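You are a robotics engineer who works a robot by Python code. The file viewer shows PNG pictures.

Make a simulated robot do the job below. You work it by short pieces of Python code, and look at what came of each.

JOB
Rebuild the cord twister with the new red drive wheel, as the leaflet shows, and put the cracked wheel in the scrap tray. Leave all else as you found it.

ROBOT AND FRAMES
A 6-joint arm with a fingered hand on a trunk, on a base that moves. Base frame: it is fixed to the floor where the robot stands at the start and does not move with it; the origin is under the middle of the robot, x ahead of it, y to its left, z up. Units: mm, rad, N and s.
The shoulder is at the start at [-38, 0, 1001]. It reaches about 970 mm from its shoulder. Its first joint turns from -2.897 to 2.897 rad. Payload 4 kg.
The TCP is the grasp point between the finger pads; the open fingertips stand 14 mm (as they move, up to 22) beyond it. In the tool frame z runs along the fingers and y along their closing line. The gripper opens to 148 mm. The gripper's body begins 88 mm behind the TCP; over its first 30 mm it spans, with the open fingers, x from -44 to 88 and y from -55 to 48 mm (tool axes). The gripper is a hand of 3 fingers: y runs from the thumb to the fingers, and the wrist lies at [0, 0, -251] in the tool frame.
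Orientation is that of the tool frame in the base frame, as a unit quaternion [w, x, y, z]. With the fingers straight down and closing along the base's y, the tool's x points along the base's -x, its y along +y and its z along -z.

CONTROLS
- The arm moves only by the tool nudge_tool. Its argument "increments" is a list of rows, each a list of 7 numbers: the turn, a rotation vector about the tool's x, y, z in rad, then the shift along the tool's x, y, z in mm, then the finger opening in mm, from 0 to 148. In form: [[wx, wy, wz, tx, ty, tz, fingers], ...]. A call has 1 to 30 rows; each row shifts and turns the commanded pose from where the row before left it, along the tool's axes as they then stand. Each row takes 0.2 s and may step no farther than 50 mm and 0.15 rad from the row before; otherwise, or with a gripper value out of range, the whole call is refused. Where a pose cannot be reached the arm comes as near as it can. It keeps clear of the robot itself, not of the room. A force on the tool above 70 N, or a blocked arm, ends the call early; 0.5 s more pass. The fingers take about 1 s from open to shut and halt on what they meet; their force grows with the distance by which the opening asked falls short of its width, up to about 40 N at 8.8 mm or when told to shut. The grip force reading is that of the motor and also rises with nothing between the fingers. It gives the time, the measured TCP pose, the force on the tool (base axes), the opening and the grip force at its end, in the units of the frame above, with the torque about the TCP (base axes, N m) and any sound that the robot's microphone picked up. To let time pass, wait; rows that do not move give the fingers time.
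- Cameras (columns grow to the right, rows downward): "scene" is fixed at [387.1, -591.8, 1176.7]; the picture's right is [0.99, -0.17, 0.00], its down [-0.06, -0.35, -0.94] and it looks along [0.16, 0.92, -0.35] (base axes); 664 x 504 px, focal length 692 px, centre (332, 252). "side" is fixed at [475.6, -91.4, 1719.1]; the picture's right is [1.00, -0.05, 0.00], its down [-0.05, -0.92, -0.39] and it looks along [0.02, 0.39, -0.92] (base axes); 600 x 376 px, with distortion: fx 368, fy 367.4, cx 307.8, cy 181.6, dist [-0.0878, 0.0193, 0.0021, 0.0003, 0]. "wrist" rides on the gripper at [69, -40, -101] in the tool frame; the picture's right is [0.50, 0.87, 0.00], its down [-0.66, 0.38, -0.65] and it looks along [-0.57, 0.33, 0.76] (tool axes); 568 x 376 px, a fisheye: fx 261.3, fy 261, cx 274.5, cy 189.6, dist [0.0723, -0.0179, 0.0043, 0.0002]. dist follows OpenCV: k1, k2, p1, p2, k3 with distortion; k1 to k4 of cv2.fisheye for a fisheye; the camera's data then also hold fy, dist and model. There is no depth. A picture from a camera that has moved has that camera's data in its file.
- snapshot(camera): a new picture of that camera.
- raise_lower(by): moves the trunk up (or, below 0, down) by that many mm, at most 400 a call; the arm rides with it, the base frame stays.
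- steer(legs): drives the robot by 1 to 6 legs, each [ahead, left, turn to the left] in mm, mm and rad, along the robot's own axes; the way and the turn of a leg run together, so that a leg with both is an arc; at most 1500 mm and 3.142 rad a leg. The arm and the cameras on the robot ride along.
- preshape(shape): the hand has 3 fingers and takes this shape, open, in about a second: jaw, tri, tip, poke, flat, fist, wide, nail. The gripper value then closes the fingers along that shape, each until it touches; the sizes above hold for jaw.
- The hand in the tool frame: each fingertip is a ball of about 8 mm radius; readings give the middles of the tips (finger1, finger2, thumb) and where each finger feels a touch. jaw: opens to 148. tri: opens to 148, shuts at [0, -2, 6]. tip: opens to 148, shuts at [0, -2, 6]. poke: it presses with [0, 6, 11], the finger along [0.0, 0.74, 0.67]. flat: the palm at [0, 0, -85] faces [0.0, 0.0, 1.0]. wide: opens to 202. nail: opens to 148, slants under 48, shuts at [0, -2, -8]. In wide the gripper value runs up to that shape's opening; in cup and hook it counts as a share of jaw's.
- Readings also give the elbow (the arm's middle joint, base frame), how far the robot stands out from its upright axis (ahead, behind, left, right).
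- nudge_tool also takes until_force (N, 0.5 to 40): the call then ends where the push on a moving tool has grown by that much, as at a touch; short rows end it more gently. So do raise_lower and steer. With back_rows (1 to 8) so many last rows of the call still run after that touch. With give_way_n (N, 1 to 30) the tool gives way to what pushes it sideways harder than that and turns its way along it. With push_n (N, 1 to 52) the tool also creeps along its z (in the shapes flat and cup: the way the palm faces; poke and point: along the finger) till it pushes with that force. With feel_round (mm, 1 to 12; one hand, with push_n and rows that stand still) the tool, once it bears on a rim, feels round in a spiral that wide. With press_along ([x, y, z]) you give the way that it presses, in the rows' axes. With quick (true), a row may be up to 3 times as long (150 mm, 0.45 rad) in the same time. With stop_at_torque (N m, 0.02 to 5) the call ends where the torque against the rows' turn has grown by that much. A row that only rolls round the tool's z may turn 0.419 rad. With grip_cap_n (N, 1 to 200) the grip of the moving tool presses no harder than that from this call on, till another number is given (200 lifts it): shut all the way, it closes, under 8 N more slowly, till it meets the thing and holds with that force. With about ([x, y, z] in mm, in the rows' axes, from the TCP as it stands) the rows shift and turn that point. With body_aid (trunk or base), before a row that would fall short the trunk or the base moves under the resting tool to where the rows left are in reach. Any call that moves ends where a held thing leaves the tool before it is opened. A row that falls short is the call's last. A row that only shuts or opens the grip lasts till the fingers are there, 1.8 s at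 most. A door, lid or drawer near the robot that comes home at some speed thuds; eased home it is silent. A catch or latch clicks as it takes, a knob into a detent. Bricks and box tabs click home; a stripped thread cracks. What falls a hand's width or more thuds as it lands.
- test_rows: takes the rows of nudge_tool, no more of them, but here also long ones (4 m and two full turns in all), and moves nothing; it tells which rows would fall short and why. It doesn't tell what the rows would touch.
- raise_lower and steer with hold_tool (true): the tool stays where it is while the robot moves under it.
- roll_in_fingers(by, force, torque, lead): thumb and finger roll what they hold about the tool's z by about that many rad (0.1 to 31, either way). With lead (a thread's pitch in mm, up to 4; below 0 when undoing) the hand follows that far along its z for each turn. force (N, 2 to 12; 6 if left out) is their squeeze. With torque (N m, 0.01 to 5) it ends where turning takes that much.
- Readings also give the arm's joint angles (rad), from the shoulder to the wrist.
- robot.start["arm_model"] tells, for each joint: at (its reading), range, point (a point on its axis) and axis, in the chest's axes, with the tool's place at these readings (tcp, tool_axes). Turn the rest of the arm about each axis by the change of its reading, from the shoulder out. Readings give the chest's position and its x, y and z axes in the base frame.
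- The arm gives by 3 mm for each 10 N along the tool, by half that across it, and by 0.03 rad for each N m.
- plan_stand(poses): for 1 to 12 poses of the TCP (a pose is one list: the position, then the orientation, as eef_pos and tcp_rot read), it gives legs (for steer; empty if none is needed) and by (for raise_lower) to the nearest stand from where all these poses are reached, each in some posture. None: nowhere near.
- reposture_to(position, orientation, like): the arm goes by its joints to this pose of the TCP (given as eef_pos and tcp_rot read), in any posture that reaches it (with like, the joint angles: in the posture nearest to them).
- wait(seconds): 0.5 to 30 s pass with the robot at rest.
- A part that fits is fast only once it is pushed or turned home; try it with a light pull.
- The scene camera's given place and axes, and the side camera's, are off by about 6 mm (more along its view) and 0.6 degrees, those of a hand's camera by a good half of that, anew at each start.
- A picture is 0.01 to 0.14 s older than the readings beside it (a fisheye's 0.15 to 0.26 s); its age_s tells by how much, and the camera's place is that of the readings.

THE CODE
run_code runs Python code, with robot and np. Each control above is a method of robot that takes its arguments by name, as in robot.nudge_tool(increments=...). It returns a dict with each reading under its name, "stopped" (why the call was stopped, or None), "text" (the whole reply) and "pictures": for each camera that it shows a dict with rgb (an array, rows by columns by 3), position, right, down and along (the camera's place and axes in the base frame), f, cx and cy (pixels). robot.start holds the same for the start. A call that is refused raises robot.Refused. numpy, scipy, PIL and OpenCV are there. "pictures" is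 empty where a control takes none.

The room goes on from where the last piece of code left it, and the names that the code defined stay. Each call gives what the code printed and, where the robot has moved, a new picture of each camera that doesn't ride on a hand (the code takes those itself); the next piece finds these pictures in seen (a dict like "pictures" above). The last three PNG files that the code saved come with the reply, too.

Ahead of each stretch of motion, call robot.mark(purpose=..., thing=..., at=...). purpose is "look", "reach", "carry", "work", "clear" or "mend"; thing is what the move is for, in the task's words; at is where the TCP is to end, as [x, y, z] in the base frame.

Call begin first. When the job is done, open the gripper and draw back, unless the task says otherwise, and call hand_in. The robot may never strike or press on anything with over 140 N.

Request:
begin()

```text
The code runs in /workdir/runs/start0.
t: 0.0
eef_pos: [213.5, 271.3, 890.7]
tcp_rot: [0.0, 0.0, 1.0, 0.0]
wrist_force: [-0.3, -0.1, 0.4]
torque: [0.0, 0.01, -0.01]
opening: 147.7
gripper_force: 0.0
shape: jaw
fingertips: [[70.6, 41.2, 5.4], [-71.0, 41.2, 6.5], [0.1, -81.6, 6.4]]
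joint angles: [-0.892, 0.042, 0.0, 2.197, -0.216, 0.789, -0.536]
elbow: [66.9, 41.8, 1357.8]
trunk travel left (down, up): [-150.0, 167.0]
robot x, y, heading: [2.0, 1.4, -0.002]
stands out: [297.0, 316.0, 410.0, 260.0]
chest position: [-67.5, 0.3, 1006.7]
chest axes: [[0.9806, 0.0, -0.196], [0.0, 1.0, 0.0], [0.196, 0.0, 0.9806]]
at 0 s; pictures: scene, side
```

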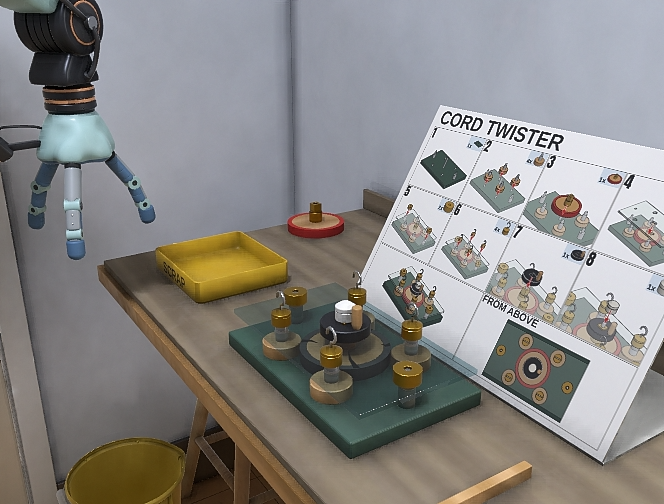

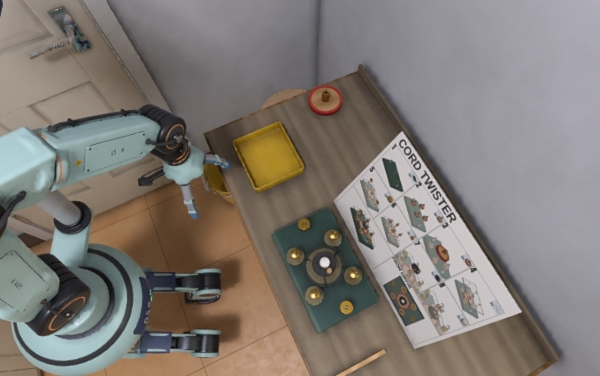

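```python
from PIL import Image
import cv2
print(robot.start.keys())
print(robot.start['arm_model'])
P=robot.start['pictures']
for k,v in P.items():
    print(k,{a:(b if a!='rgb' else b.shape) for a,b in v.items()})
def up(rgb,box,s,name):
    im=Image.fromarray(rgb).crop(box); im=im.resize((int(im.width*s),int(im.height*s)),Image.LANCZOS); im.save(name)
sc=robot.snapshot(camera='scene'); print(sc.keys())
up(P['scene']['rgb'],(370,90,664,470),3.5,'a.png')
up(P['scene']['rgb'],(210,250,500,470),4.5,'b.png')
w=robot.snapshot(camera='wrist')
print({a:(b if a!='rgb' else b.shape) for a,b in w['pictures']['wrist'].items()})
up(w['pictures']['wrist']['rgb'],(0,0,568,376),2,'c.png')
```

```text
dict_keys(['stopped', 'text', 't', 'eef_pos', 'tcp_rot', 'wrist_force', 'torque', 'opening', 'gripper_force', 'shape', 'fingertips', 'joint angles', 'elbow', 'trunk travel left (down, up)', 'robot x, y, heading', 'stands out', 'chest position', 'chest axes', 'pictures', 'arm_model'])
{'at': [-0.89117, 0.04276, 0.0, 2.19702, -0.2166, 0.78854, -0.53529], 'range': [[-2.86234, 2.86234], [-1.46608, 2.05949], [0.0, 0.0], [0.03491, 2.56563], [-2.86234, 2.86234], [-2.00713, 2.00713], [-3.00197, 3.00197]], 'point': [[30.0, 0.0, -167.5], [30.0, 0.0, 0.0], [33.0, 3.7, 112.2], [63.9, 42.0, 372.4], [133.3, 127.8, 333.7], [249.2, 271.2, 187.9], [262.9, 271.2, 119.3]], 'axis': [[0.0, 0.0, -1.0], [-0.7778, 0.6285, 0.0], [0.0, 0.0, 0.0], [-0.7778, 0.6285, 0.0], [0.4931, 0.6102, -0.6202], [-0.8434, 0.5102, -0.1686], [0.1961, 0.0001, -0.9806]], 'slides': [False, False, False, False, False, False, False], 'tcp': [298.3, 271.2, -57.9], 'tool_axes': [[-0.9806, 0.0001, -0.1961], [0.0001, 1.0, 0.0001], [0.1961, 0.0001, -0.9806]]}
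scene {'position': array([ 387.1, -591.8, 1176.7]), 'right': array([ 0.9859, -0.1673,  0.    ]), 'down': array([-0.0591, -0.3483, -0.9355]), 'along': array([ 0.1566,  0.9223, -0.3532]), 'f': 692.4, 'cx': 332.0, 'cy': 252.0, 'age_s': 0.085, 'rgb': (504, 664, 3)}
wrist {'position': array([145.9, 231.8, 993.2]), 'right': array([-5.009e-01,  8.655e-01, -6.000e-04]), 'down': array([0.6554, 0.3797, 0.6529]), 'along': array([ 0.5653,  0.3267, -0.7575]), 'f': 261.3, 'cx': 274.5, 'cy': 189.6, 'fy': 261.0, 'dist': array([ 0.0723, -0.0179,  0.0043,  0.0002]), 'model': 'fisheye', 'age_s': 0.211, 'rgb': (376, 568, 3)}
side {'position': array([ 475.6,  -91.4, 1719.1]), 'right': array([ 0.9986, -0.0526,  0.    ]), 'down': array([-0.0485, -0.9212, -0.386 ]), 'along': array([ 0.0203,  0.3854, -0.9225]), 'f': 368.0, 'cx': 307.8, 'cy': 181.6, 'fy': 367.4, 'dist': array([-0.0878,  0.0193,  0.0021,  0.0003,  0.    ]), 'model': 'radial', 'age_s': 0.066, 'rgb': (376, 600, 3)}
dict_keys(['stopped', 'text', 'taken', 'pictures'])
{'position': array([145.9, 231.8, 993.2]), 'right': array([-5.009e-01,  8.655e-01, -6.000e-04]), 'down': array([0.6554, 0.3797, 0.6529]), 'along': array([ 0.5653,  0.3267, -0.7575]), 'f': 261.3, 'cx': 274.5, 'cy': 189.6, 'fy': 261.0, 'dist': array([ 0.0723, -0.0179,  0.0043,  0.0002]), 'model': 'fisheye', 'age_s': 0.211, 'rgb': (376, 568, 3)}
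at 0 s; pictures: a.png, b.png, c.png
```

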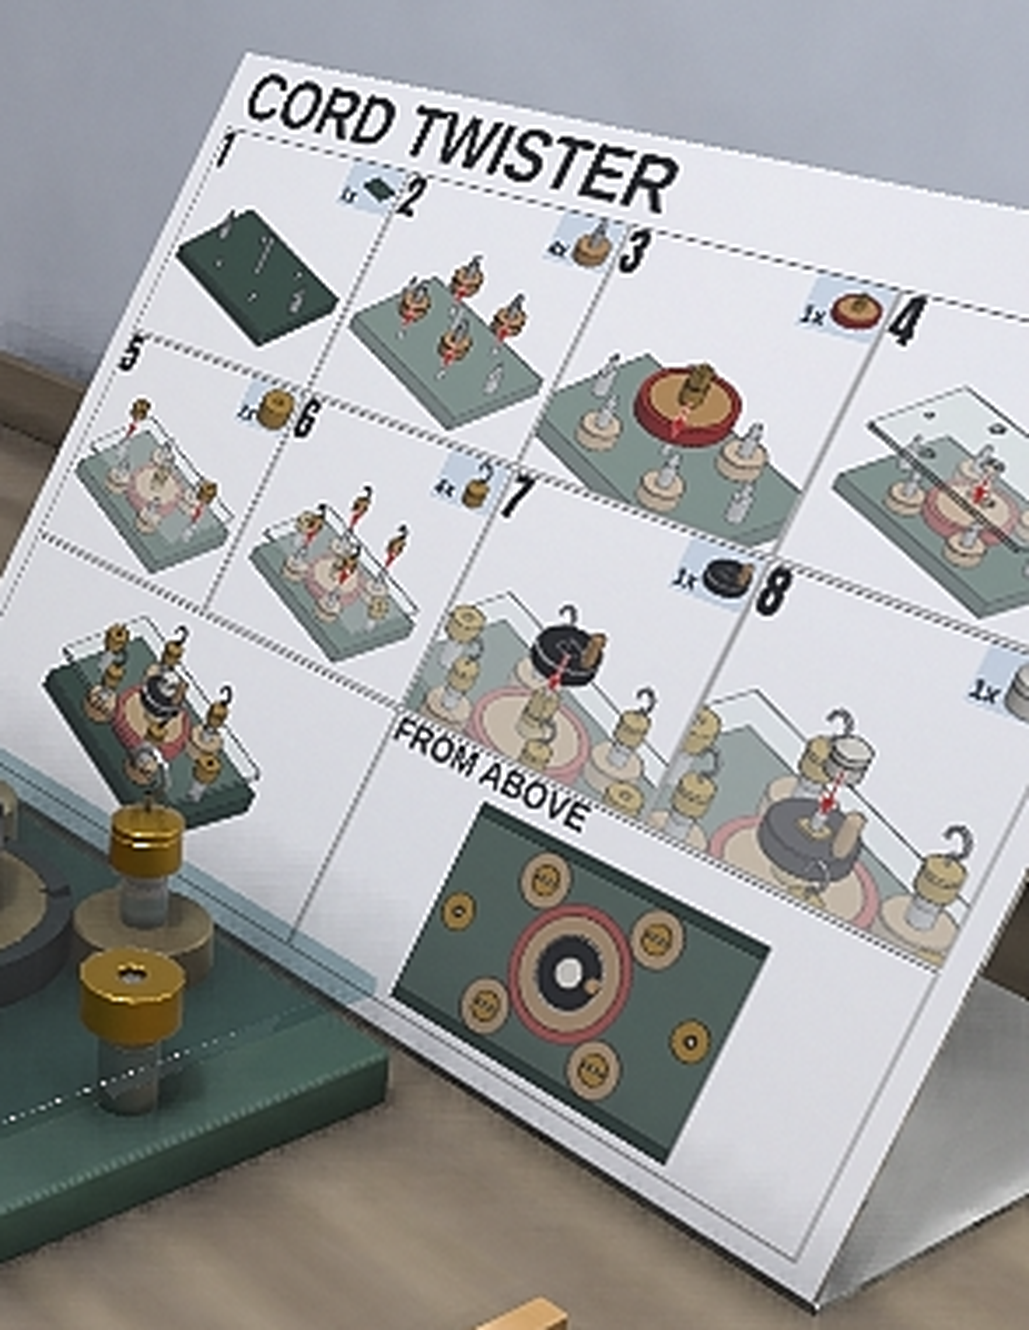

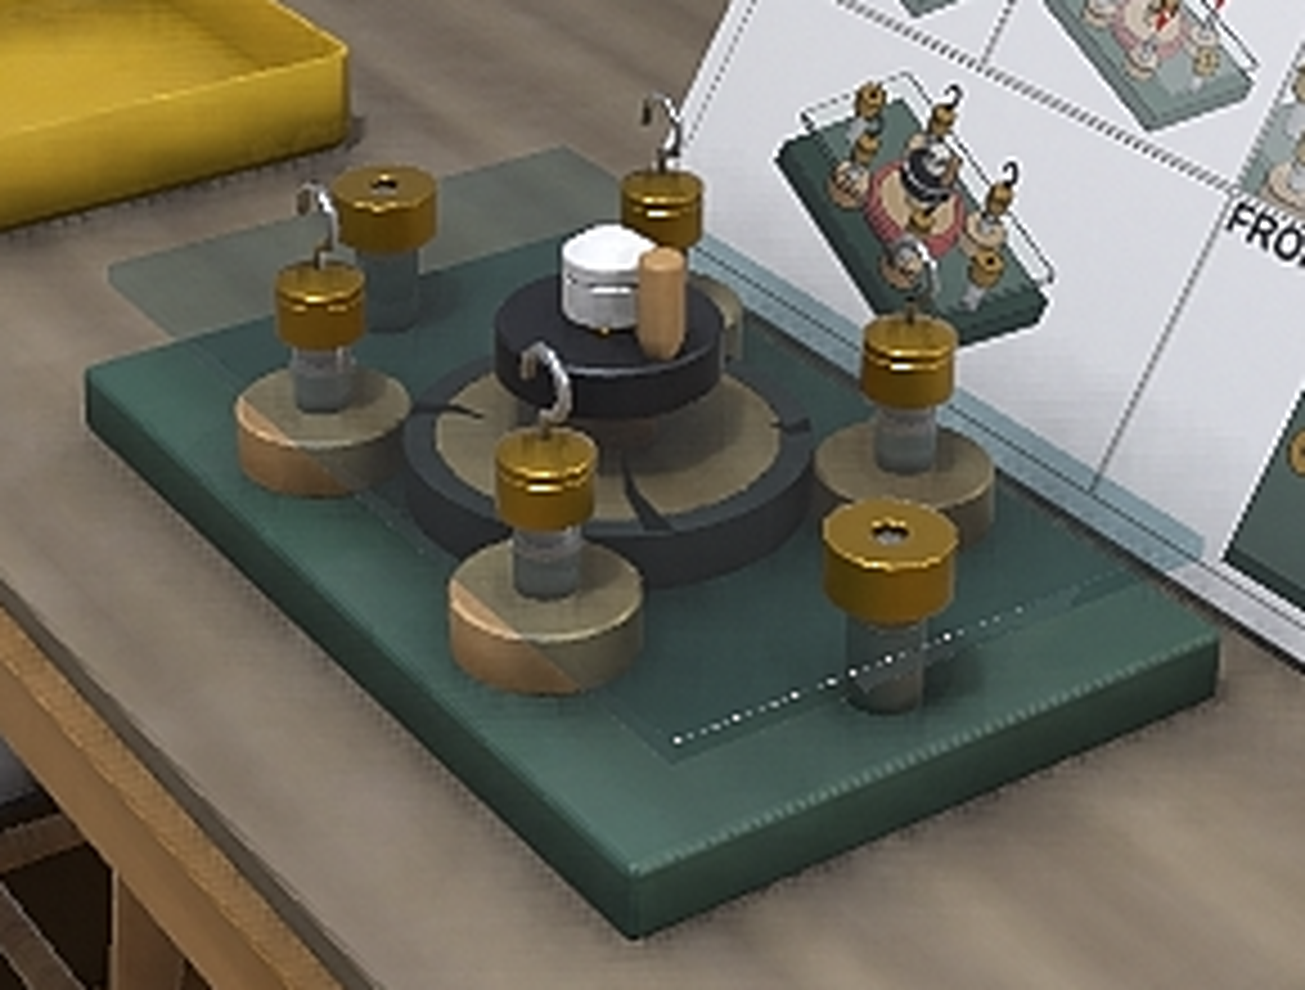

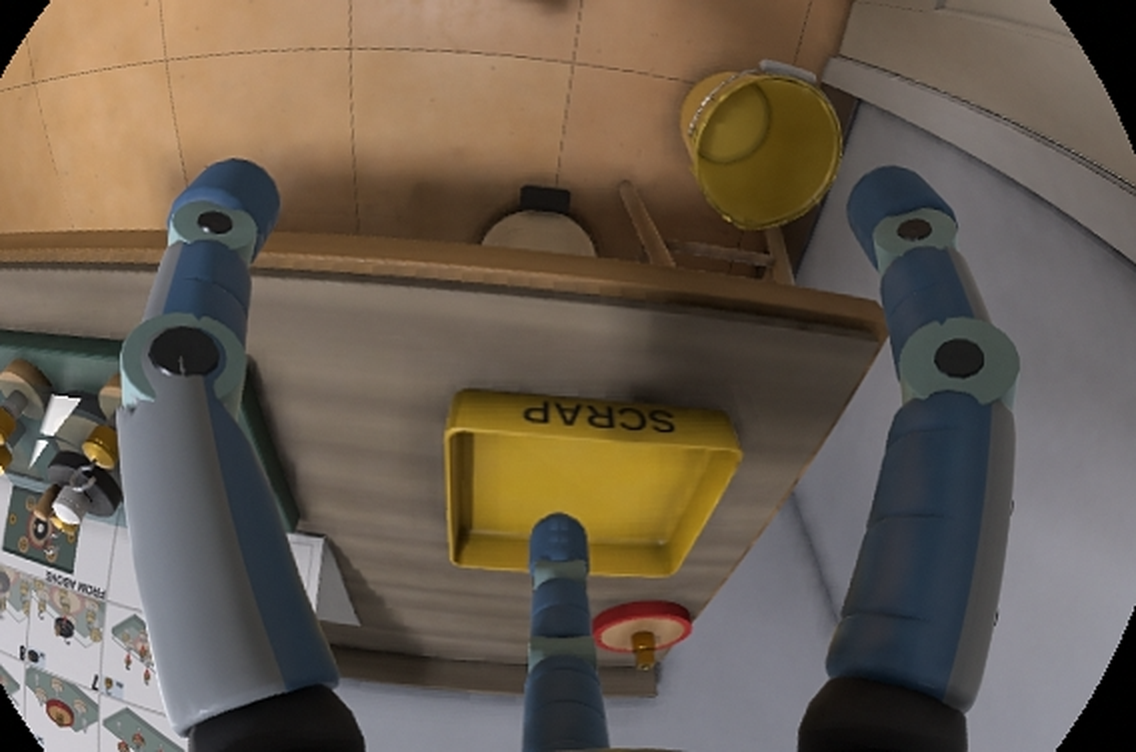

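```python
def avg(cam,n=8):
    ims=[robot.snapshot(camera=cam)['pictures'][cam] for i in range(n)]
    d=dict(ims[-1]); d['rgb']=np.mean([i['rgb'].astype(float) for i in ims],0).round().astype(np.uint8)
    print(cam,np.std([i['rgb'].astype(float) for i in ims],0).mean())
    return d
S0=avg('scene'); D0=avg('side')
up(D0['rgb'],(190,50,570,376),3.5,'a.png')
up(D0['rgb'],(260,195,400,345),8,'b.png')
up(S0['rgb'],(140,180,380,320),5,'c.png')
```

```text
scene 0.7387849821814373
side 0.6905235468473052
at 0 s; pictures: a.png, b.png, c.png
```

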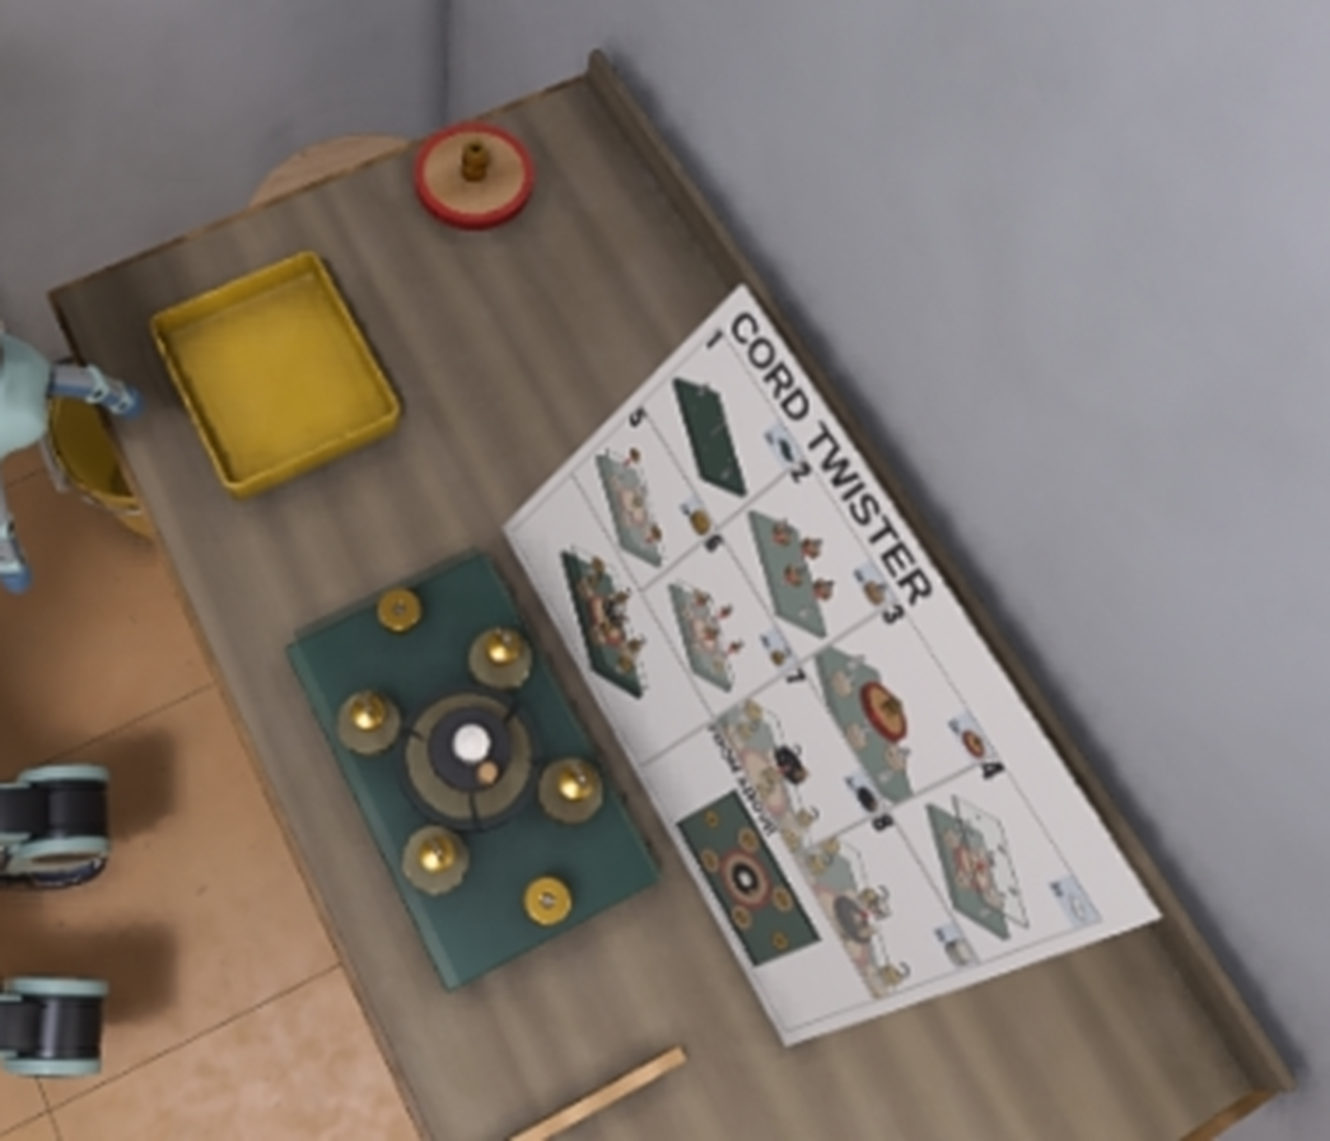

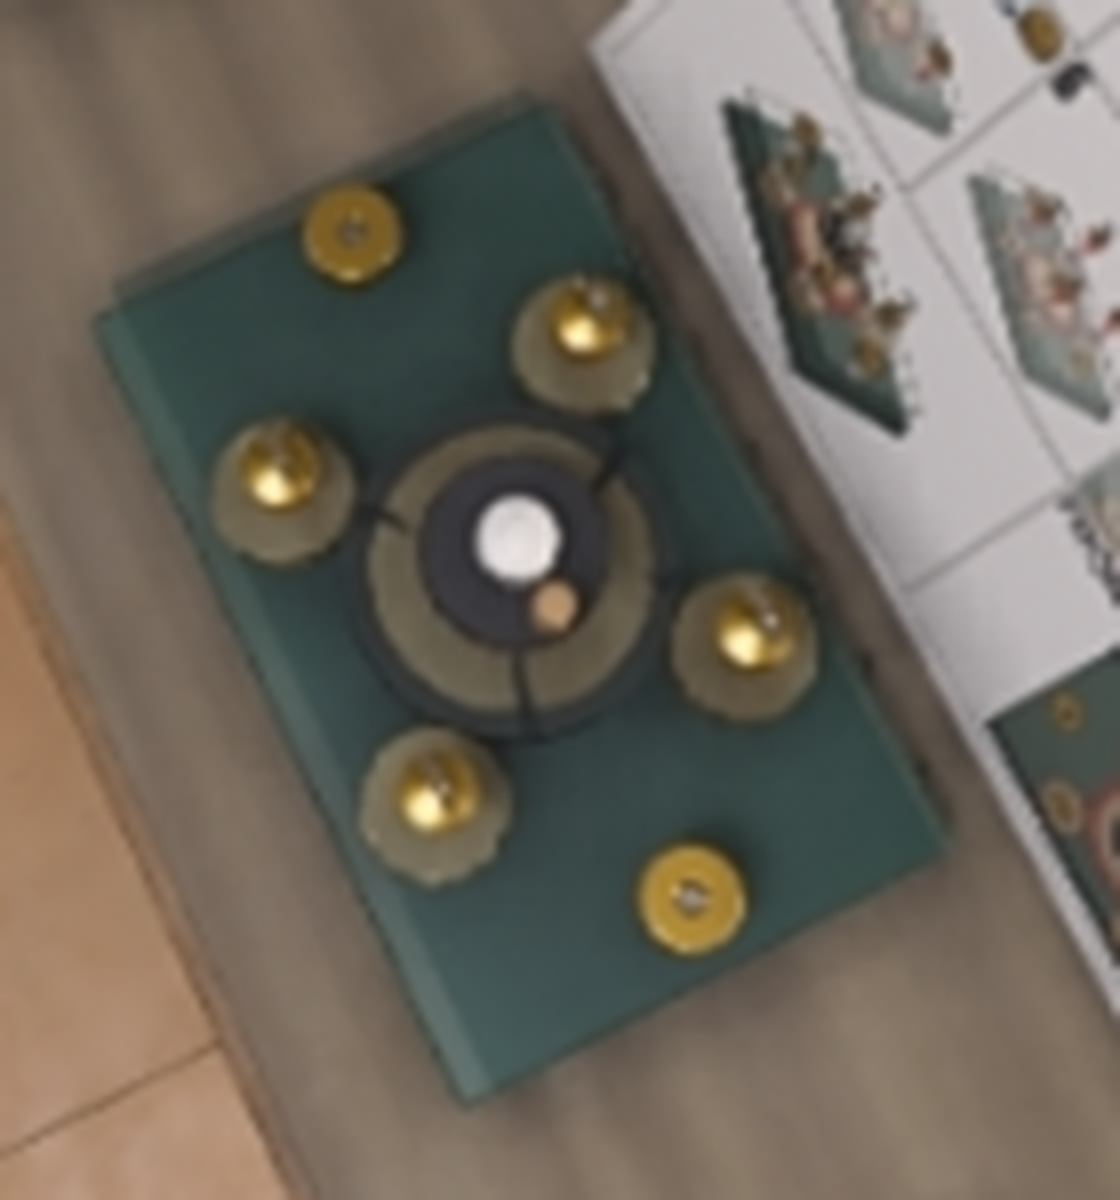

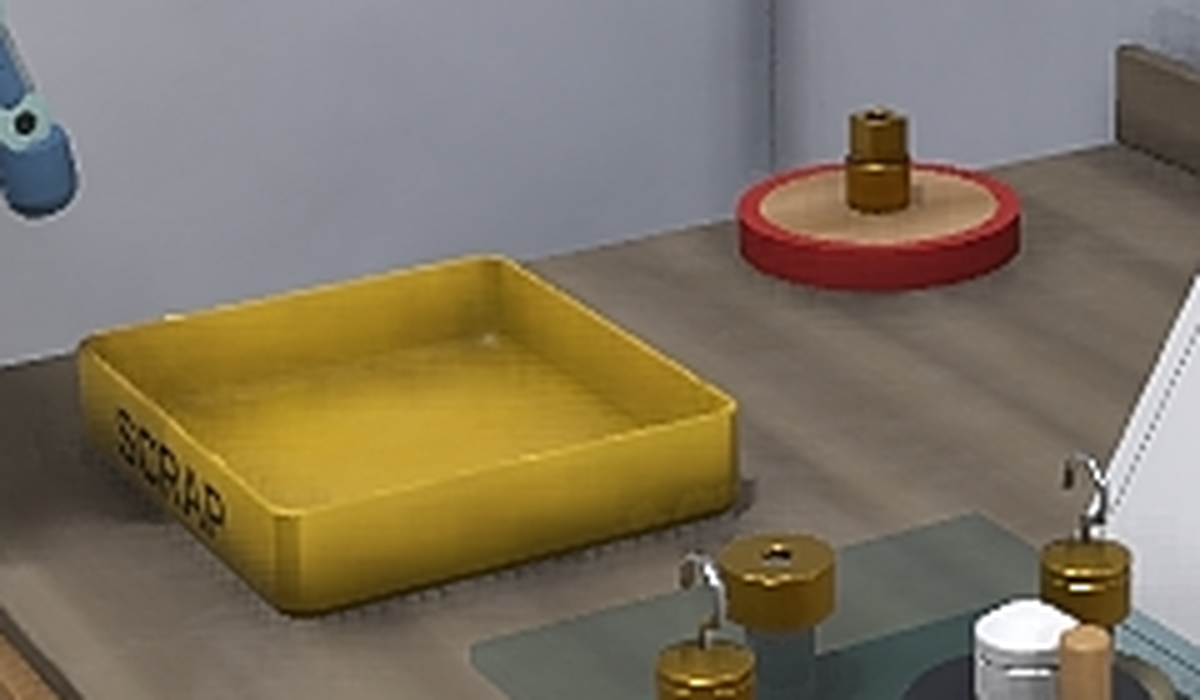

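```python
from scipy.spatial.transform import Rotation as Rot
from scipy.optimize import least_squares
np.set_printoptions(precision=2,suppress=True,linewidth=160)
def camR(c): return np.array([c['right'],c['down'],c['along']],float)
def Kof(c): return np.array([[c['f'],0,c['cx']],[0,c.get('fy',c['f']),c['cy']],[0,0,1.]])
def ray(c,uv):
    p=np.array(uv,float).reshape(1,1,2)
    m=c.get('model')
    if m=='fisheye':
        x=(uv[0]-c['cx'])/c['f']; y=(uv[1]-c['cy'])/c['fy']; td=np.hypot(x,y); k=c['dist']; t=td
        for i in range(20):
            t-= (t*(1+k[0]*t**2+k[1]*t**4+k[2]*t**6+k[3]*t**8)-td)/(1+3*k[0]*t**2+5*k[1]*t**4+7*k[2]*t**6+9*k[3]*t**8)
        d=np.array([x/td*np.sin(t),y/td*np.sin(t),np.cos(t)])
    else:
        n=cv2.undistortPoints(p,Kof(c),np.array(c.get('dist',np.zeros(5)),float))[0,0]
        d=np.array([n[0],n[1],1.])
    d=camR(c).T@d
    return np.array(c['position'],float),d/np.linalg.norm(d)
def proj(c,X):
    X=np.atleast_2d(np.array(X,float)); q=(X-c['position'])@camR(c).T
    m=c.get('model')
    if m=='fisheye':
        r=np.hypot(q[:,0],q[:,1])+1e-12; t=np.arctan2(r,q[:,2]); k=c['dist']
        td=t*(1+k[0]*t**2+k[1]*t**4+k[2]*t**6+k[3]*t**8); x=q[:,0]/r*td; y=q[:,1]/r*td
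    else:
        x=q[:,0]/q[:,2]; y=q[:,1]/q[:,2]
        if 'dist' in c:
            k1,k2,p1,p2,k3=c['dist']; r2=x*x+y*y; f=1+k1*r2+k2*r2**2+k3*r2**3
            x,y=x*f+2*p1*x*y+p2*(r2+2*x*x),y*f+p1*(r2+2*y*y)+2*p2*x*y
    return np.stack([c['f']*x+c['cx'],c.get('fy',c['f'])*y+c['cy']],1)
def tri(*obs):
    A=np.zeros((3,3));b=np.zeros(3);rs=[ray(c,uv) for c,uv in obs]
    for o,d in rs:
        M=np.eye(3)-np.outer(d,d);A+=M;b+=M@o
    X=np.linalg.solve(A,b)
    return X,[round(float(np.linalg.norm(np.cross(X-o,d))),1) for o,d in rs]
def onz(c,uv,z):
    o,d=ray(c,uv); return o+d*(z-o[2])/d[2]
def px(box,s,u,v): return (box[0]+u/s-0.5,box[1]+v/s-0.5)
sb=lambda u,v:px((210,250),4.5,u,v); db=lambda u,v:px((260,195),8,u,v)
sc_=lambda u,v:px((140,180),5,u,v); da=lambda u,v:px((190,50),3.5,u,v)
pts={'nutN':(sb(889,531),db(692,897)),'nutF':(sb(385,184),db(352,231)),'cap':(sb(608,246),db(517,537)),
'knob':(sb(662,256),db(554,604)),
'hA(near-left)':(sb(546,447),db(437,790)),'hB(far-left)':(sb(320,277),db(280,462)),'hC(far-right)':(sb(662,184),db(590,312)),'hD(near-right)':(sb(909,333),db(755,622)),
'baseNL':(sb(636,872),db(468,1104)),'baseNR':(sb(1218,632),db(948,846)),'baseFL':(sb(85,372),db(96,320)),
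'plateFL':(sb(108,270),db(116,292)),'plateFR':(sb(565,146),db(528,92)),
'redtop':(sc_(879,115),da(476,149)),
'trayNL':(sc_(285,515),da(237,493)),'trayNR':(sc_(738,402),da(401,410)),'trayFR':(sc_(492,255),da(312,252)),'trayFL':(sc_(80,345),da(150,322)),
'leafTL':((441,105),da(744,284)),'leafBR':((603,464),da(786,1046)),'tabFL':((104,261),da(50,292)),'stick':((528,463),da(683,1052))}
T0={}
for k,(a,b) in pts.items():
    X,e=tri((S0,a),(D0,b)); T0[k]=X; print(k,X,e)
up(S0['rgb'],(400,420,664,504),5,'a.png')
up(D0['rgb'],(300,320,440,376),8,'b.png')
```

```text
nutN [559.66 -37.09 842.46] [6.0, 6.0]
nutF [474.57 164.86 840.25] [3.9, 3.9]
cap [516.8   63.59 865.45] [4.8, 4.8]
knob [525.58  42.9  871.79] [4.9, 4.9]
hA(near-left) [490.14  -4.92 851.25] [4.5, 4.5]
hB(far-left) [449.97  92.11 849.13] [3.6, 3.6]
hC(far-right) [544.36 133.44 848.96] [4.9, 4.9]
hD(near-right) [584.54  38.31 849.64] [5.6, 5.6]
baseNL [494.41 -89.66 802.3 ] [5.1, 5.1]
baseNR [641.56 -23.92 801.38] [6.7, 6.7]
baseFL [392.04 151.53 798.07] [3.1, 3.1]
plateFL [400.2  152.78 826.43] [3.8, 3.8]
plateFR [532.26 211.9  827.4 ] [4.7, 4.7]
redtop [558.01 564.42 828.45] [4.3, 4.3]
trayNL [356.05 268.65 814.91] [4.6, 4.6]
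trayNR [483.15 331.54 814.72] [4.6, 4.6]
trayFR [418.07 479.52 812.98] [3.6, 3.6]
trayFL [288.89 421.81 811.18] [0.8, 0.8]
leafTL [ 693.74  304.79 1034.41] [6.5, 6.5]
leafBR [ 715.17 -136.43  787.71] [8.4, 8.4]
tabFL [199.14 475.36 776.52] [2.8, 2.8]
stick [ 643.75 -135.59  797.23] [8.0, 8.0]
at 0 s; pictures: a.png, b.png
```

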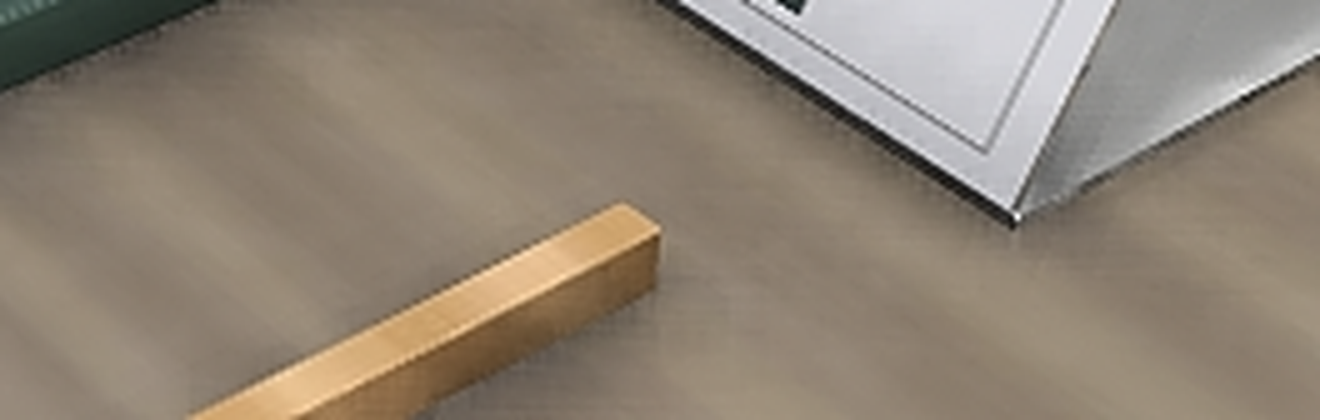

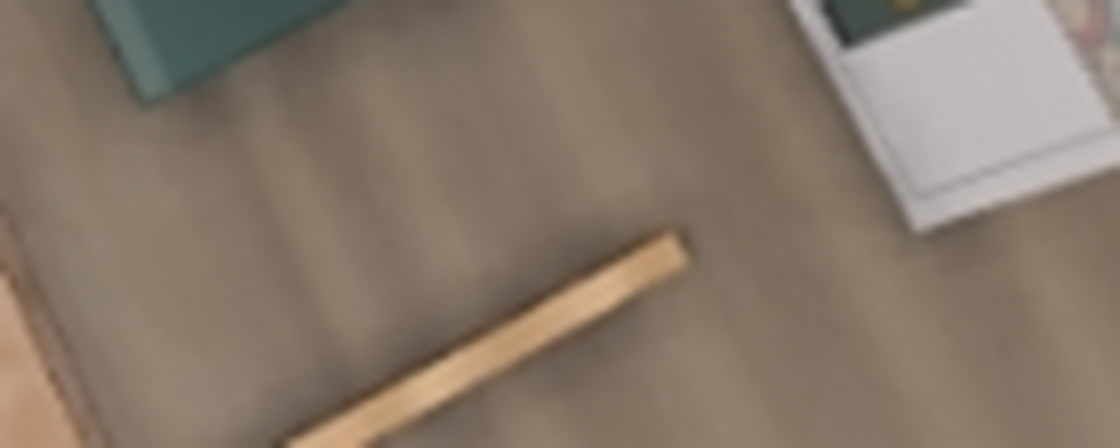

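```python
def q2R(q): return Rot.from_quat([q[1],q[2],q[3],q[0]]).as_matrix()
def R2q(R):
    q=Rot.from_matrix(R).as_quat(); return [q[3],q[0],q[1],q[2]]
R0=q2R([0,0,1,0])
def Ryaw(deg): return Rot.from_euler('z',deg,degrees=True).as_matrix()@R0
ang=np.radians(23.2); U=np.array([np.cos(ang),np.sin(ang),0]); V=np.array([-np.sin(ang),np.cos(ang),0]); Z=np.array([0,0,1.])
C=np.array([517,64,0.])
def W(u,v,z): return C+u*U+v*V+z*Z
def uv(X): d=np.array(X)-C; return np.array([d@U,d@V,X[2]])
for k,X in T0.items(): print(k,uv(X))
for nm,p in [('edge1',da(50,292)),('edge2',da(420,1140)),('back1',da(590,80)),('back2',da(1280,1095)),('rightend',da(1215,1135)),('stickL',da(515,1138)),('leafBL',da(503,525))]:
    print(nm,uv(onz(D0,p,783 if 'stick' not in nm else 797)))
def pose(p,yaw): return list(map(float,p))+list(map(float,R2q(Ryaw(yaw))))
poses=[pose(W(0,0,930),0),pose(W(50,-50,845),0),pose(W(0,-330,800),24),pose(W(0,-330,900),24),pose([558,564,815],0),pose([558,564,900],0),pose([385,375,830],0),pose(W(-50,180,790),0)]
r=robot.plan_stand(poses=poses); print(r)
r=robot.plan_stand(poses=poses[:4]+poses[6:]); print(r)
print(robot.start['text'])
```

```text
nutN [  -0.62 -109.72  842.46]
nutF [  0.74 109.42 840.25]
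cap [ -0.34  -0.29 865.45]
knob [ -0.42 -22.78 871.79]
hA(near-left) [-51.84 -52.76 851.25]
hB(far-left) [-50.54  52.24 849.13]
hC(far-right) [ 52.51  53.04 848.96]
hD(near-right) [ 51.96 -50.22 849.64]
baseNL [ -81.3  -132.34  802.3 ]
baseNR [  79.85 -129.88  801.38]
baseFL [-80.38 129.69 798.07]
plateFL [-72.39 127.61 826.43]
plateFR [ 72.29 129.93 827.4 ]
redtop [234.82 443.8  828.45]
trayNL [-67.32 251.51 814.91]
trayNR [ 74.28 259.24 814.72]
trayFR [ 72.76 420.89 812.98]
trayFL [-68.71 418.74 811.18]
leafTL [ 257.31  151.69 1034.41]
leafBR [ 103.19 -262.29  787.71]
tabFL [-130.1   503.31  776.52]
stick [  37.87 -233.38  797.23]
edge1 [-132.5   500.31  783.  ]
edge2 [-136.19 -210.2   783.  ]
back1 [384.63 493.54 783.  ]
back2 [ 398.17 -457.07  783.  ]
rightend [ 341.49 -454.96  783.  ]
stickL [ -79.96 -235.23  797.  ]
leafBL [112.16 147.35 783.  ]
{'stopped': None, 'text': 'legs: [[225.0, 75.0, 0.0]]\nby: -100.0', 'legs': [[225.0, 75.0, 0.0]], 'by': -100.0, 'pictures': {}}
{'stopped': None, 'text': 'legs: [[150.0, -75.0, 0.0]]\nby: 0.0', 'legs': [[150.0, -75.0, 0.0]], 'by': 0.0, 'pictures': {}}
t: 0.0
eef_pos: [213.5, 271.3, 890.7]
tcp_rot: [0.0, 0.0, 1.0, 0.0]
wrist_force: [-0.3, -0.1, 0.4]
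torque: [0.0, 0.01, -0.01]
opening: 147.7
gripper_force: 0.0
shape: jaw
fingertips: [[70.6, 41.2, 5.4], [-71.0, 41.2, 6.5], [0.1, -81.6, 6.4]]
joint angles: [-0.892, 0.042, 0.0, 2.197, -0.216, 0.789, -0.536]
elbow: [66.9, 41.8, 1357.8]
trunk travel left (down, up): [-150.0, 167.0]
robot x, y, heading: [2.0, 1.4, -0.002]
stands out: [297.0, 316.0, 410.0, 260.0]
chest position: [-67.5, 0.3, 1006.7]
chest axes: [[0.9806, 0.0, -0.196], [0.0, 1.0, 0.0], [0.196, 0.0, 0.9806]]
at 0 s; pictures: scene, side
```

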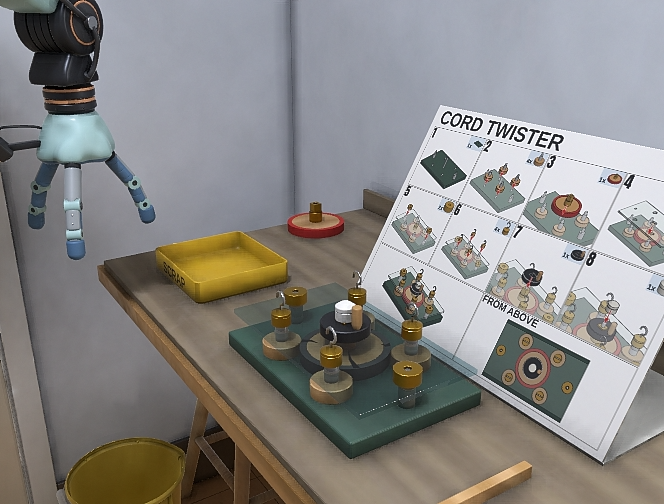

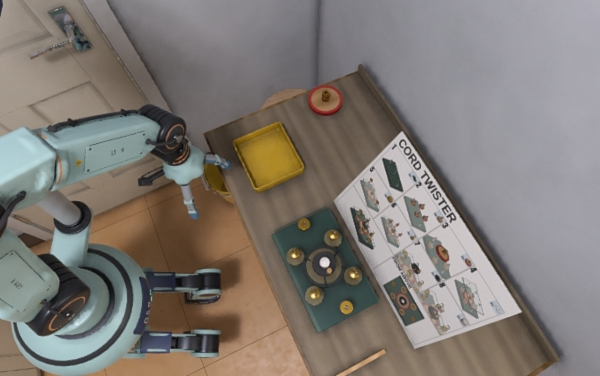

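```python
W0=w['pictures']['wrist']
for nm,p,z in [('pedal',(545,190),20),('pedalL',(520,190),20),('legfoot',(625,183),0),('binfront',(540,212),280),('bucket',(690,100),0)]:
    X=onz(W0,(p[0]/2,p[1]/2),z); print(nm,X,uv(X))
for nm,p,z in [('wheelL',(221,270),120),('wheelR',(219,357),120),('basefront',(151,303),300)]:
    X=onz(D0,p,z); print(nm,X,uv(X))
up(D0['rgb'],(0,80,300,376),4,'a.png')
AM=robot.start['arm_model']
def fk(q,chp,cha):
    Rm=np.eye(3);t=np.zeros(3)
    for i in range(7):
        a=np.array(AM['axis'][i]);p=np.array(AM['point'][i])
        if np.linalg.norm(a)<.5: continue
        Ri=Rot.from_rotvec(a/np.linalg.norm(a)*(q[i]-AM['at'][i])).as_matrix()
        t=t+Rm@(p-Ri@p);Rm=Rm@Ri
    A=np.array(cha).T
    return np.array(chp)+A@(Rm@np.array(AM['tcp'])+t), A@Rm@np.array(AM['tool_axes']).T
print(fk(robot.start['joint angles'],robot.start['chest position'],robot.start['chest axes']))
def ik(p,R,chp,cha,q0):
    idx=[0,1,3,4,5,6]
    def f(x):
        q=np.zeros(7);q[idx]=x;a,b=fk(q,chp,cha)
        return np.r_[a-p,300*Rot.from_matrix(b@R.T).as_rotvec()]
    lo=[AM['range'][i][0] for i in idx];hi=[AM['range'][i][1] for i in idx]
    s=least_squares(f,np.array(q0)[idx],bounds=(lo,hi));q=np.zeros(7);q[idx]=s.x
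    return q,np.linalg.norm(s.fun)
tests=[(W(0,0,950),0),(W(52,-52,845),0),(W(-30,-370,800),24),(W(-30,-370,900),24),(np.array([558,564,815]),0),(np.array([558,564,920]),0),(W(0,335,830),0),(W(-90,190,790),0)]
for d in [(110,80),(130,90),(150,90),(170,80)]:
    print(d)
    for p,y in tests:
        q,e=ik(p,Ryaw(y),np.array(robot.start['chest position'])+[d[0],d[1],0],robot.start['chest axes'],robot.start['joint angles']); print('  ',q,round(e,1))
    print(robot.plan_stand(poses=[pose(p-np.array([d[0],d[1],0]),y) for p,y in tests])['text'])
```

```text
pedal [459.57 403.85  20.  ] [ 81.1  334.99  20.  ]
pedalL [483.43 362.04  20.  ] [ 86.56 287.16  20.  ]
legfoot [372.89 534.54   0.  ] [ 52.91 489.26   0.  ]
binfront [408.74 368.48 280.  ] [ 20.44 322.51 280.  ]
bucket [169.79 544.59   0.  ] [-129.81  578.51    0.  ]
wheelL [114.94 183.19 120.  ] [-322.6   267.94  120.  ]
wheelR [ 115.71 -164.8   120.  ] [-458.98  -52.21  120.  ]
basefront [-106.71   39.54  300.  ] [-582.91  223.22  300.  ]
(array([213.38, 271.72, 891.78]), array([[-1., -0., -0.],
       [-0.,  1.,  0.],
       [ 0.,  0., -1.]]))
(110, 80)
   [ 0.04  0.06  0.    1.87  0.01  1.01 -1.62] 0.0
   [ 0.09  0.37  0.    1.74  0.02  0.84 -1.67] 0.0
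   [ 0.6   0.88  0.    0.95  0.12  1.15 -2.63] 0.0
   [ 0.61  0.79  0.    0.83  0.12  1.36 -2.62] 0.0
   [-0.81  0.94  0.    0.84 -0.15  1.23 -0.72] 0.0
   [-0.83  0.88  0.    0.65 -0.15  1.48 -0.74] 0.0
   [-0.79  0.27  0.    2.06 -0.22  0.68 -0.62] 0.0
   [-0.42  0.12  0.    2.45 -0.21  0.39 -0.96] 0.0
legs: [[75.0, -75.0, 0.0], [0.0, 0.0, -0.262]]
by: 100.0
(130, 90)
   [ 0.07  0.02  0.    1.94  0.02  0.99 -1.65] 0.0
   [ 0.11  0.33  0.    1.81  0.03  0.81 -1.7 ] 0.0
   [ 0.63  0.84  0.    1.03  0.13  1.11 -2.66] 0.0
   [ 0.64  0.75  0.    0.92  0.12  1.32 -2.66] 0.0
   [-0.82  0.85  0.    1.01 -0.16  1.15 -0.7 ] 0.0
   [-0.84  0.77  0.    0.86 -0.15  1.38 -0.71] 0.0
   [-0.8   0.23  0.    2.14 -0.23  0.65 -0.59] 0.0
   [-0.42  0.09  0.    2.52 -0.23  0.36 -0.95] 0.0
legs: [[75.0, -75.0, 0.0], [0.0, 0.0, 0.524]]
by: 100.0
(150, 90)
   [ 0.07 -0.03  0.    2.    0.02  0.97 -1.65] 0.0
   [ 0.12  0.28  0.    1.88  0.03  0.78 -1.71] 0.0
   [ 0.64  0.79  0.    1.14  0.14  1.06 -2.69] 0.0
   [ 0.66  0.69  0.    1.04  0.13  1.26 -2.68] 0.0
   [-0.84  0.81  0.    1.1  -0.16  1.1  -0.67] 0.0
   [-0.86  0.72  0.    0.97 -0.15  1.33 -0.68] 0.0
   [-0.84  0.21  0.    2.18 -0.25  0.63 -0.54] 0.0
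   [-0.45  0.06  0.    2.57 -0.25  0.35 -0.89] 2.9
legs: [[0.0, 0.0, 0.524]]
by: 0.0
(170, 80)
   [ 0.05 -0.08  0.    2.07  0.01  0.96 -1.62] 0.0
   [ 0.1   0.24  0.    1.96  0.03  0.75 -1.69] 0.0
   [ 0.65  0.73  0.    1.27  0.14  1.   -2.71] 0.0
   [ 0.67  0.61  0.    1.18  0.13  1.2  -2.7 ] 0.0
   [-0.87  0.8   0.    1.14 -0.17  1.09 -0.63] 0.0
   [-0.9   0.7   0.    1.01 -0.16  1.31 -0.64] 0.0
   [-0.9   0.2   0.    2.2  -0.26  0.63 -0.47] 0.0
   [-0.52  0.07  0.    2.57 -0.26  0.38 -0.81] 13.2
legs: [[0.0, 0.0, -0.262]]
by: -100.0
at 0 s; pictures: scene, side, a.png
```

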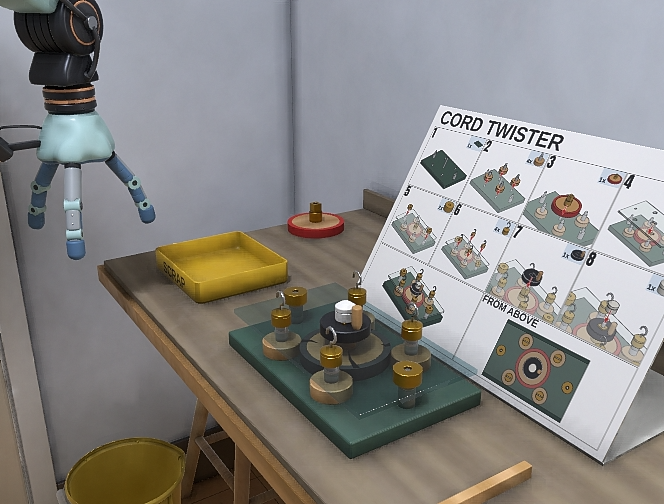

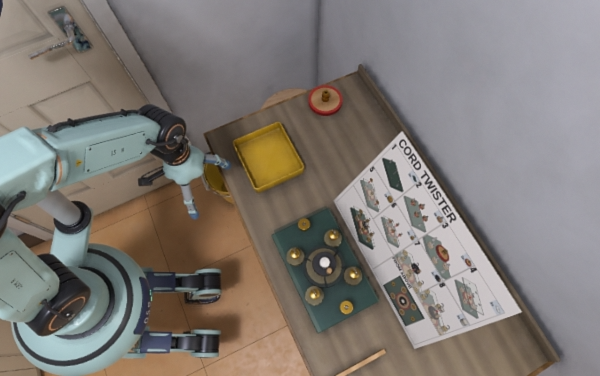

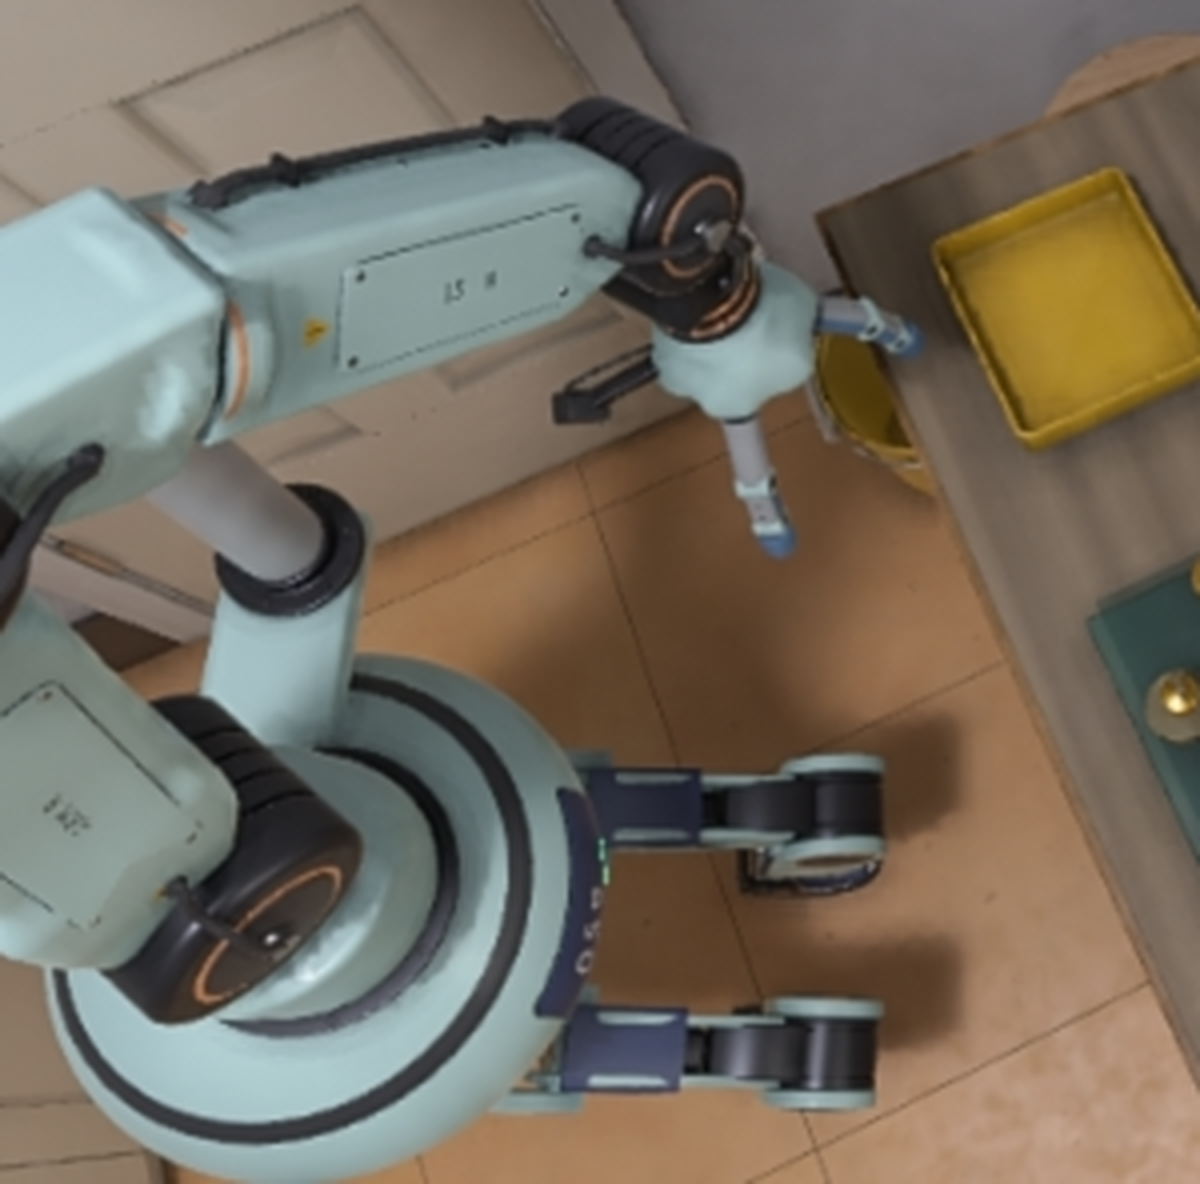

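```python
for z in (700,780,850):
    P_=np.array([onz(D0,px((0,80),4,*p),z) for p in [(605,860),(560,745),(480,680),(370,655),(560,1040),(450,1140),(300,1180),(48,970)]])
    s=least_squares(lambda x:np.hypot(P_[:,0]-x[0],P_[:,1]-x[1])-x[2],[0,0,200]); print(z,s.x,np.abs(s.fun).max(), 'max u after move',max(uv(p+np.array([125,80,0]))[0] for p in P_))
for z in (300,400,500,600):
    X=onz(D0,(221,270),z); print(z,X,uv(X+np.array([125,80,0])))
```

```text
700 [-138.71   -1.6   185.11] 15.493514253675784 max u after move -293.89062134044116
780 [-90.48  -8.65 170.58] 14.277257893867159 max u after move -267.11977524337345
850 [-48.29 -14.82 157.86] 13.213045015162152 max u after move -243.6952849084392
300 [155.53 152.28 300.  ] [-151.05  247.83  300.  ]
400 [178.09 135.11 400.  ] [-137.09  223.16  400.  ]
500 [200.64 117.94 500.  ] [-123.12  198.49  500.  ]
600 [223.2  100.76 600.  ] [-109.16  173.82  600.  ]
at 0 s; pictures: none, as the robot has not moved
```

```python
from scipy.spatial.transform import Slerp
ST={'r':robot.start}; LOG=[]
def upd(r,show=True):
    ST['r']=r; LOG.append({k:v for k,v in r.items() if k!='pictures'})
    if show:
        print('t',r['t'],'pos',r['eef_pos'],'uv',uv(r['eef_pos']),'rv',np.degrees(Rot.from_matrix(q2R(r['tcp_rot'])@R0.T).as_rotvec()),'F',r['wrist_force'],'T',r['torque'],'open',r['opening'],'gf',r['gripper_force'],'stop',r['stopped'])
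        ex=[l for l in r['text'].split('\n') if l.split(':')[0] not in ('t','eef_pos','tcp_rot','wrist_force','torque','opening','gripper_force','shape','joint angles','elbow','trunk travel left (down, up)','robot x, y, heading','stands out','chest position','chest axes')]
        print('   ',' | '.join(ex))
    return r
def cur(): r=ST['r']; return np.array(r['eef_pos'],float),q2R(r['tcp_rot'])
robot.mark(purpose='reach',thing='cord twister',at=[338,351,891])
r=upd(robot.steer(legs=[[125,80,0]])); print(r['text'])
W1=robot.snapshot(camera='wrist')['pictures']['wrist']; up(W1['rgb'],(0,0,568,376),2,'a.png')
```

```text
t 1.7 pos [341.8, 347.2, 890.0] uv [-49.47 329.32 890.  ] rv [0. 0. 0.] F [-0.5, 0.8, 0.3] T [0.01, 0.0, -0.01] open 147.7 gf 0.0 stop None
    fingertips: [[70.6, 41.2, 5.4], [-71.0, 41.2, 6.5], [0.1, -81.6, 6.4]]
t: 1.7
eef_pos: [341.8, 347.2, 890.0]
tcp_rot: [0.0, 0.0, 1.0, 0.0]
wrist_force: [-0.5, 0.8, 0.3]
torque: [0.01, 0.0, -0.01]
opening: 147.7
gripper_force: 0.0
shape: jaw
fingertips: [[70.6, 41.2, 5.4], [-71.0, 41.2, 6.5], [0.1, -81.6, 6.4]]
joint angles: [-0.892, 0.042, 0.0, 2.197, -0.216, 0.789, -0.536]
elbow: [194.7, 116.9, 1358.1]
trunk travel left (down, up): [-150.0, 167.0]
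robot x, y, heading: [123.8, 72.3, 0.002]
stands out: [297.0, 316.0, 410.0, 260.0]
chest position: [59.0, 75.9, 1008.0]
chest axes: [[0.9806, -0.0003, -0.1962], [0.0003, 1.0, -0.0001], [0.1962, 0.0001, 0.9806]]
at 2 s; pictures: scene, side, a.png
```

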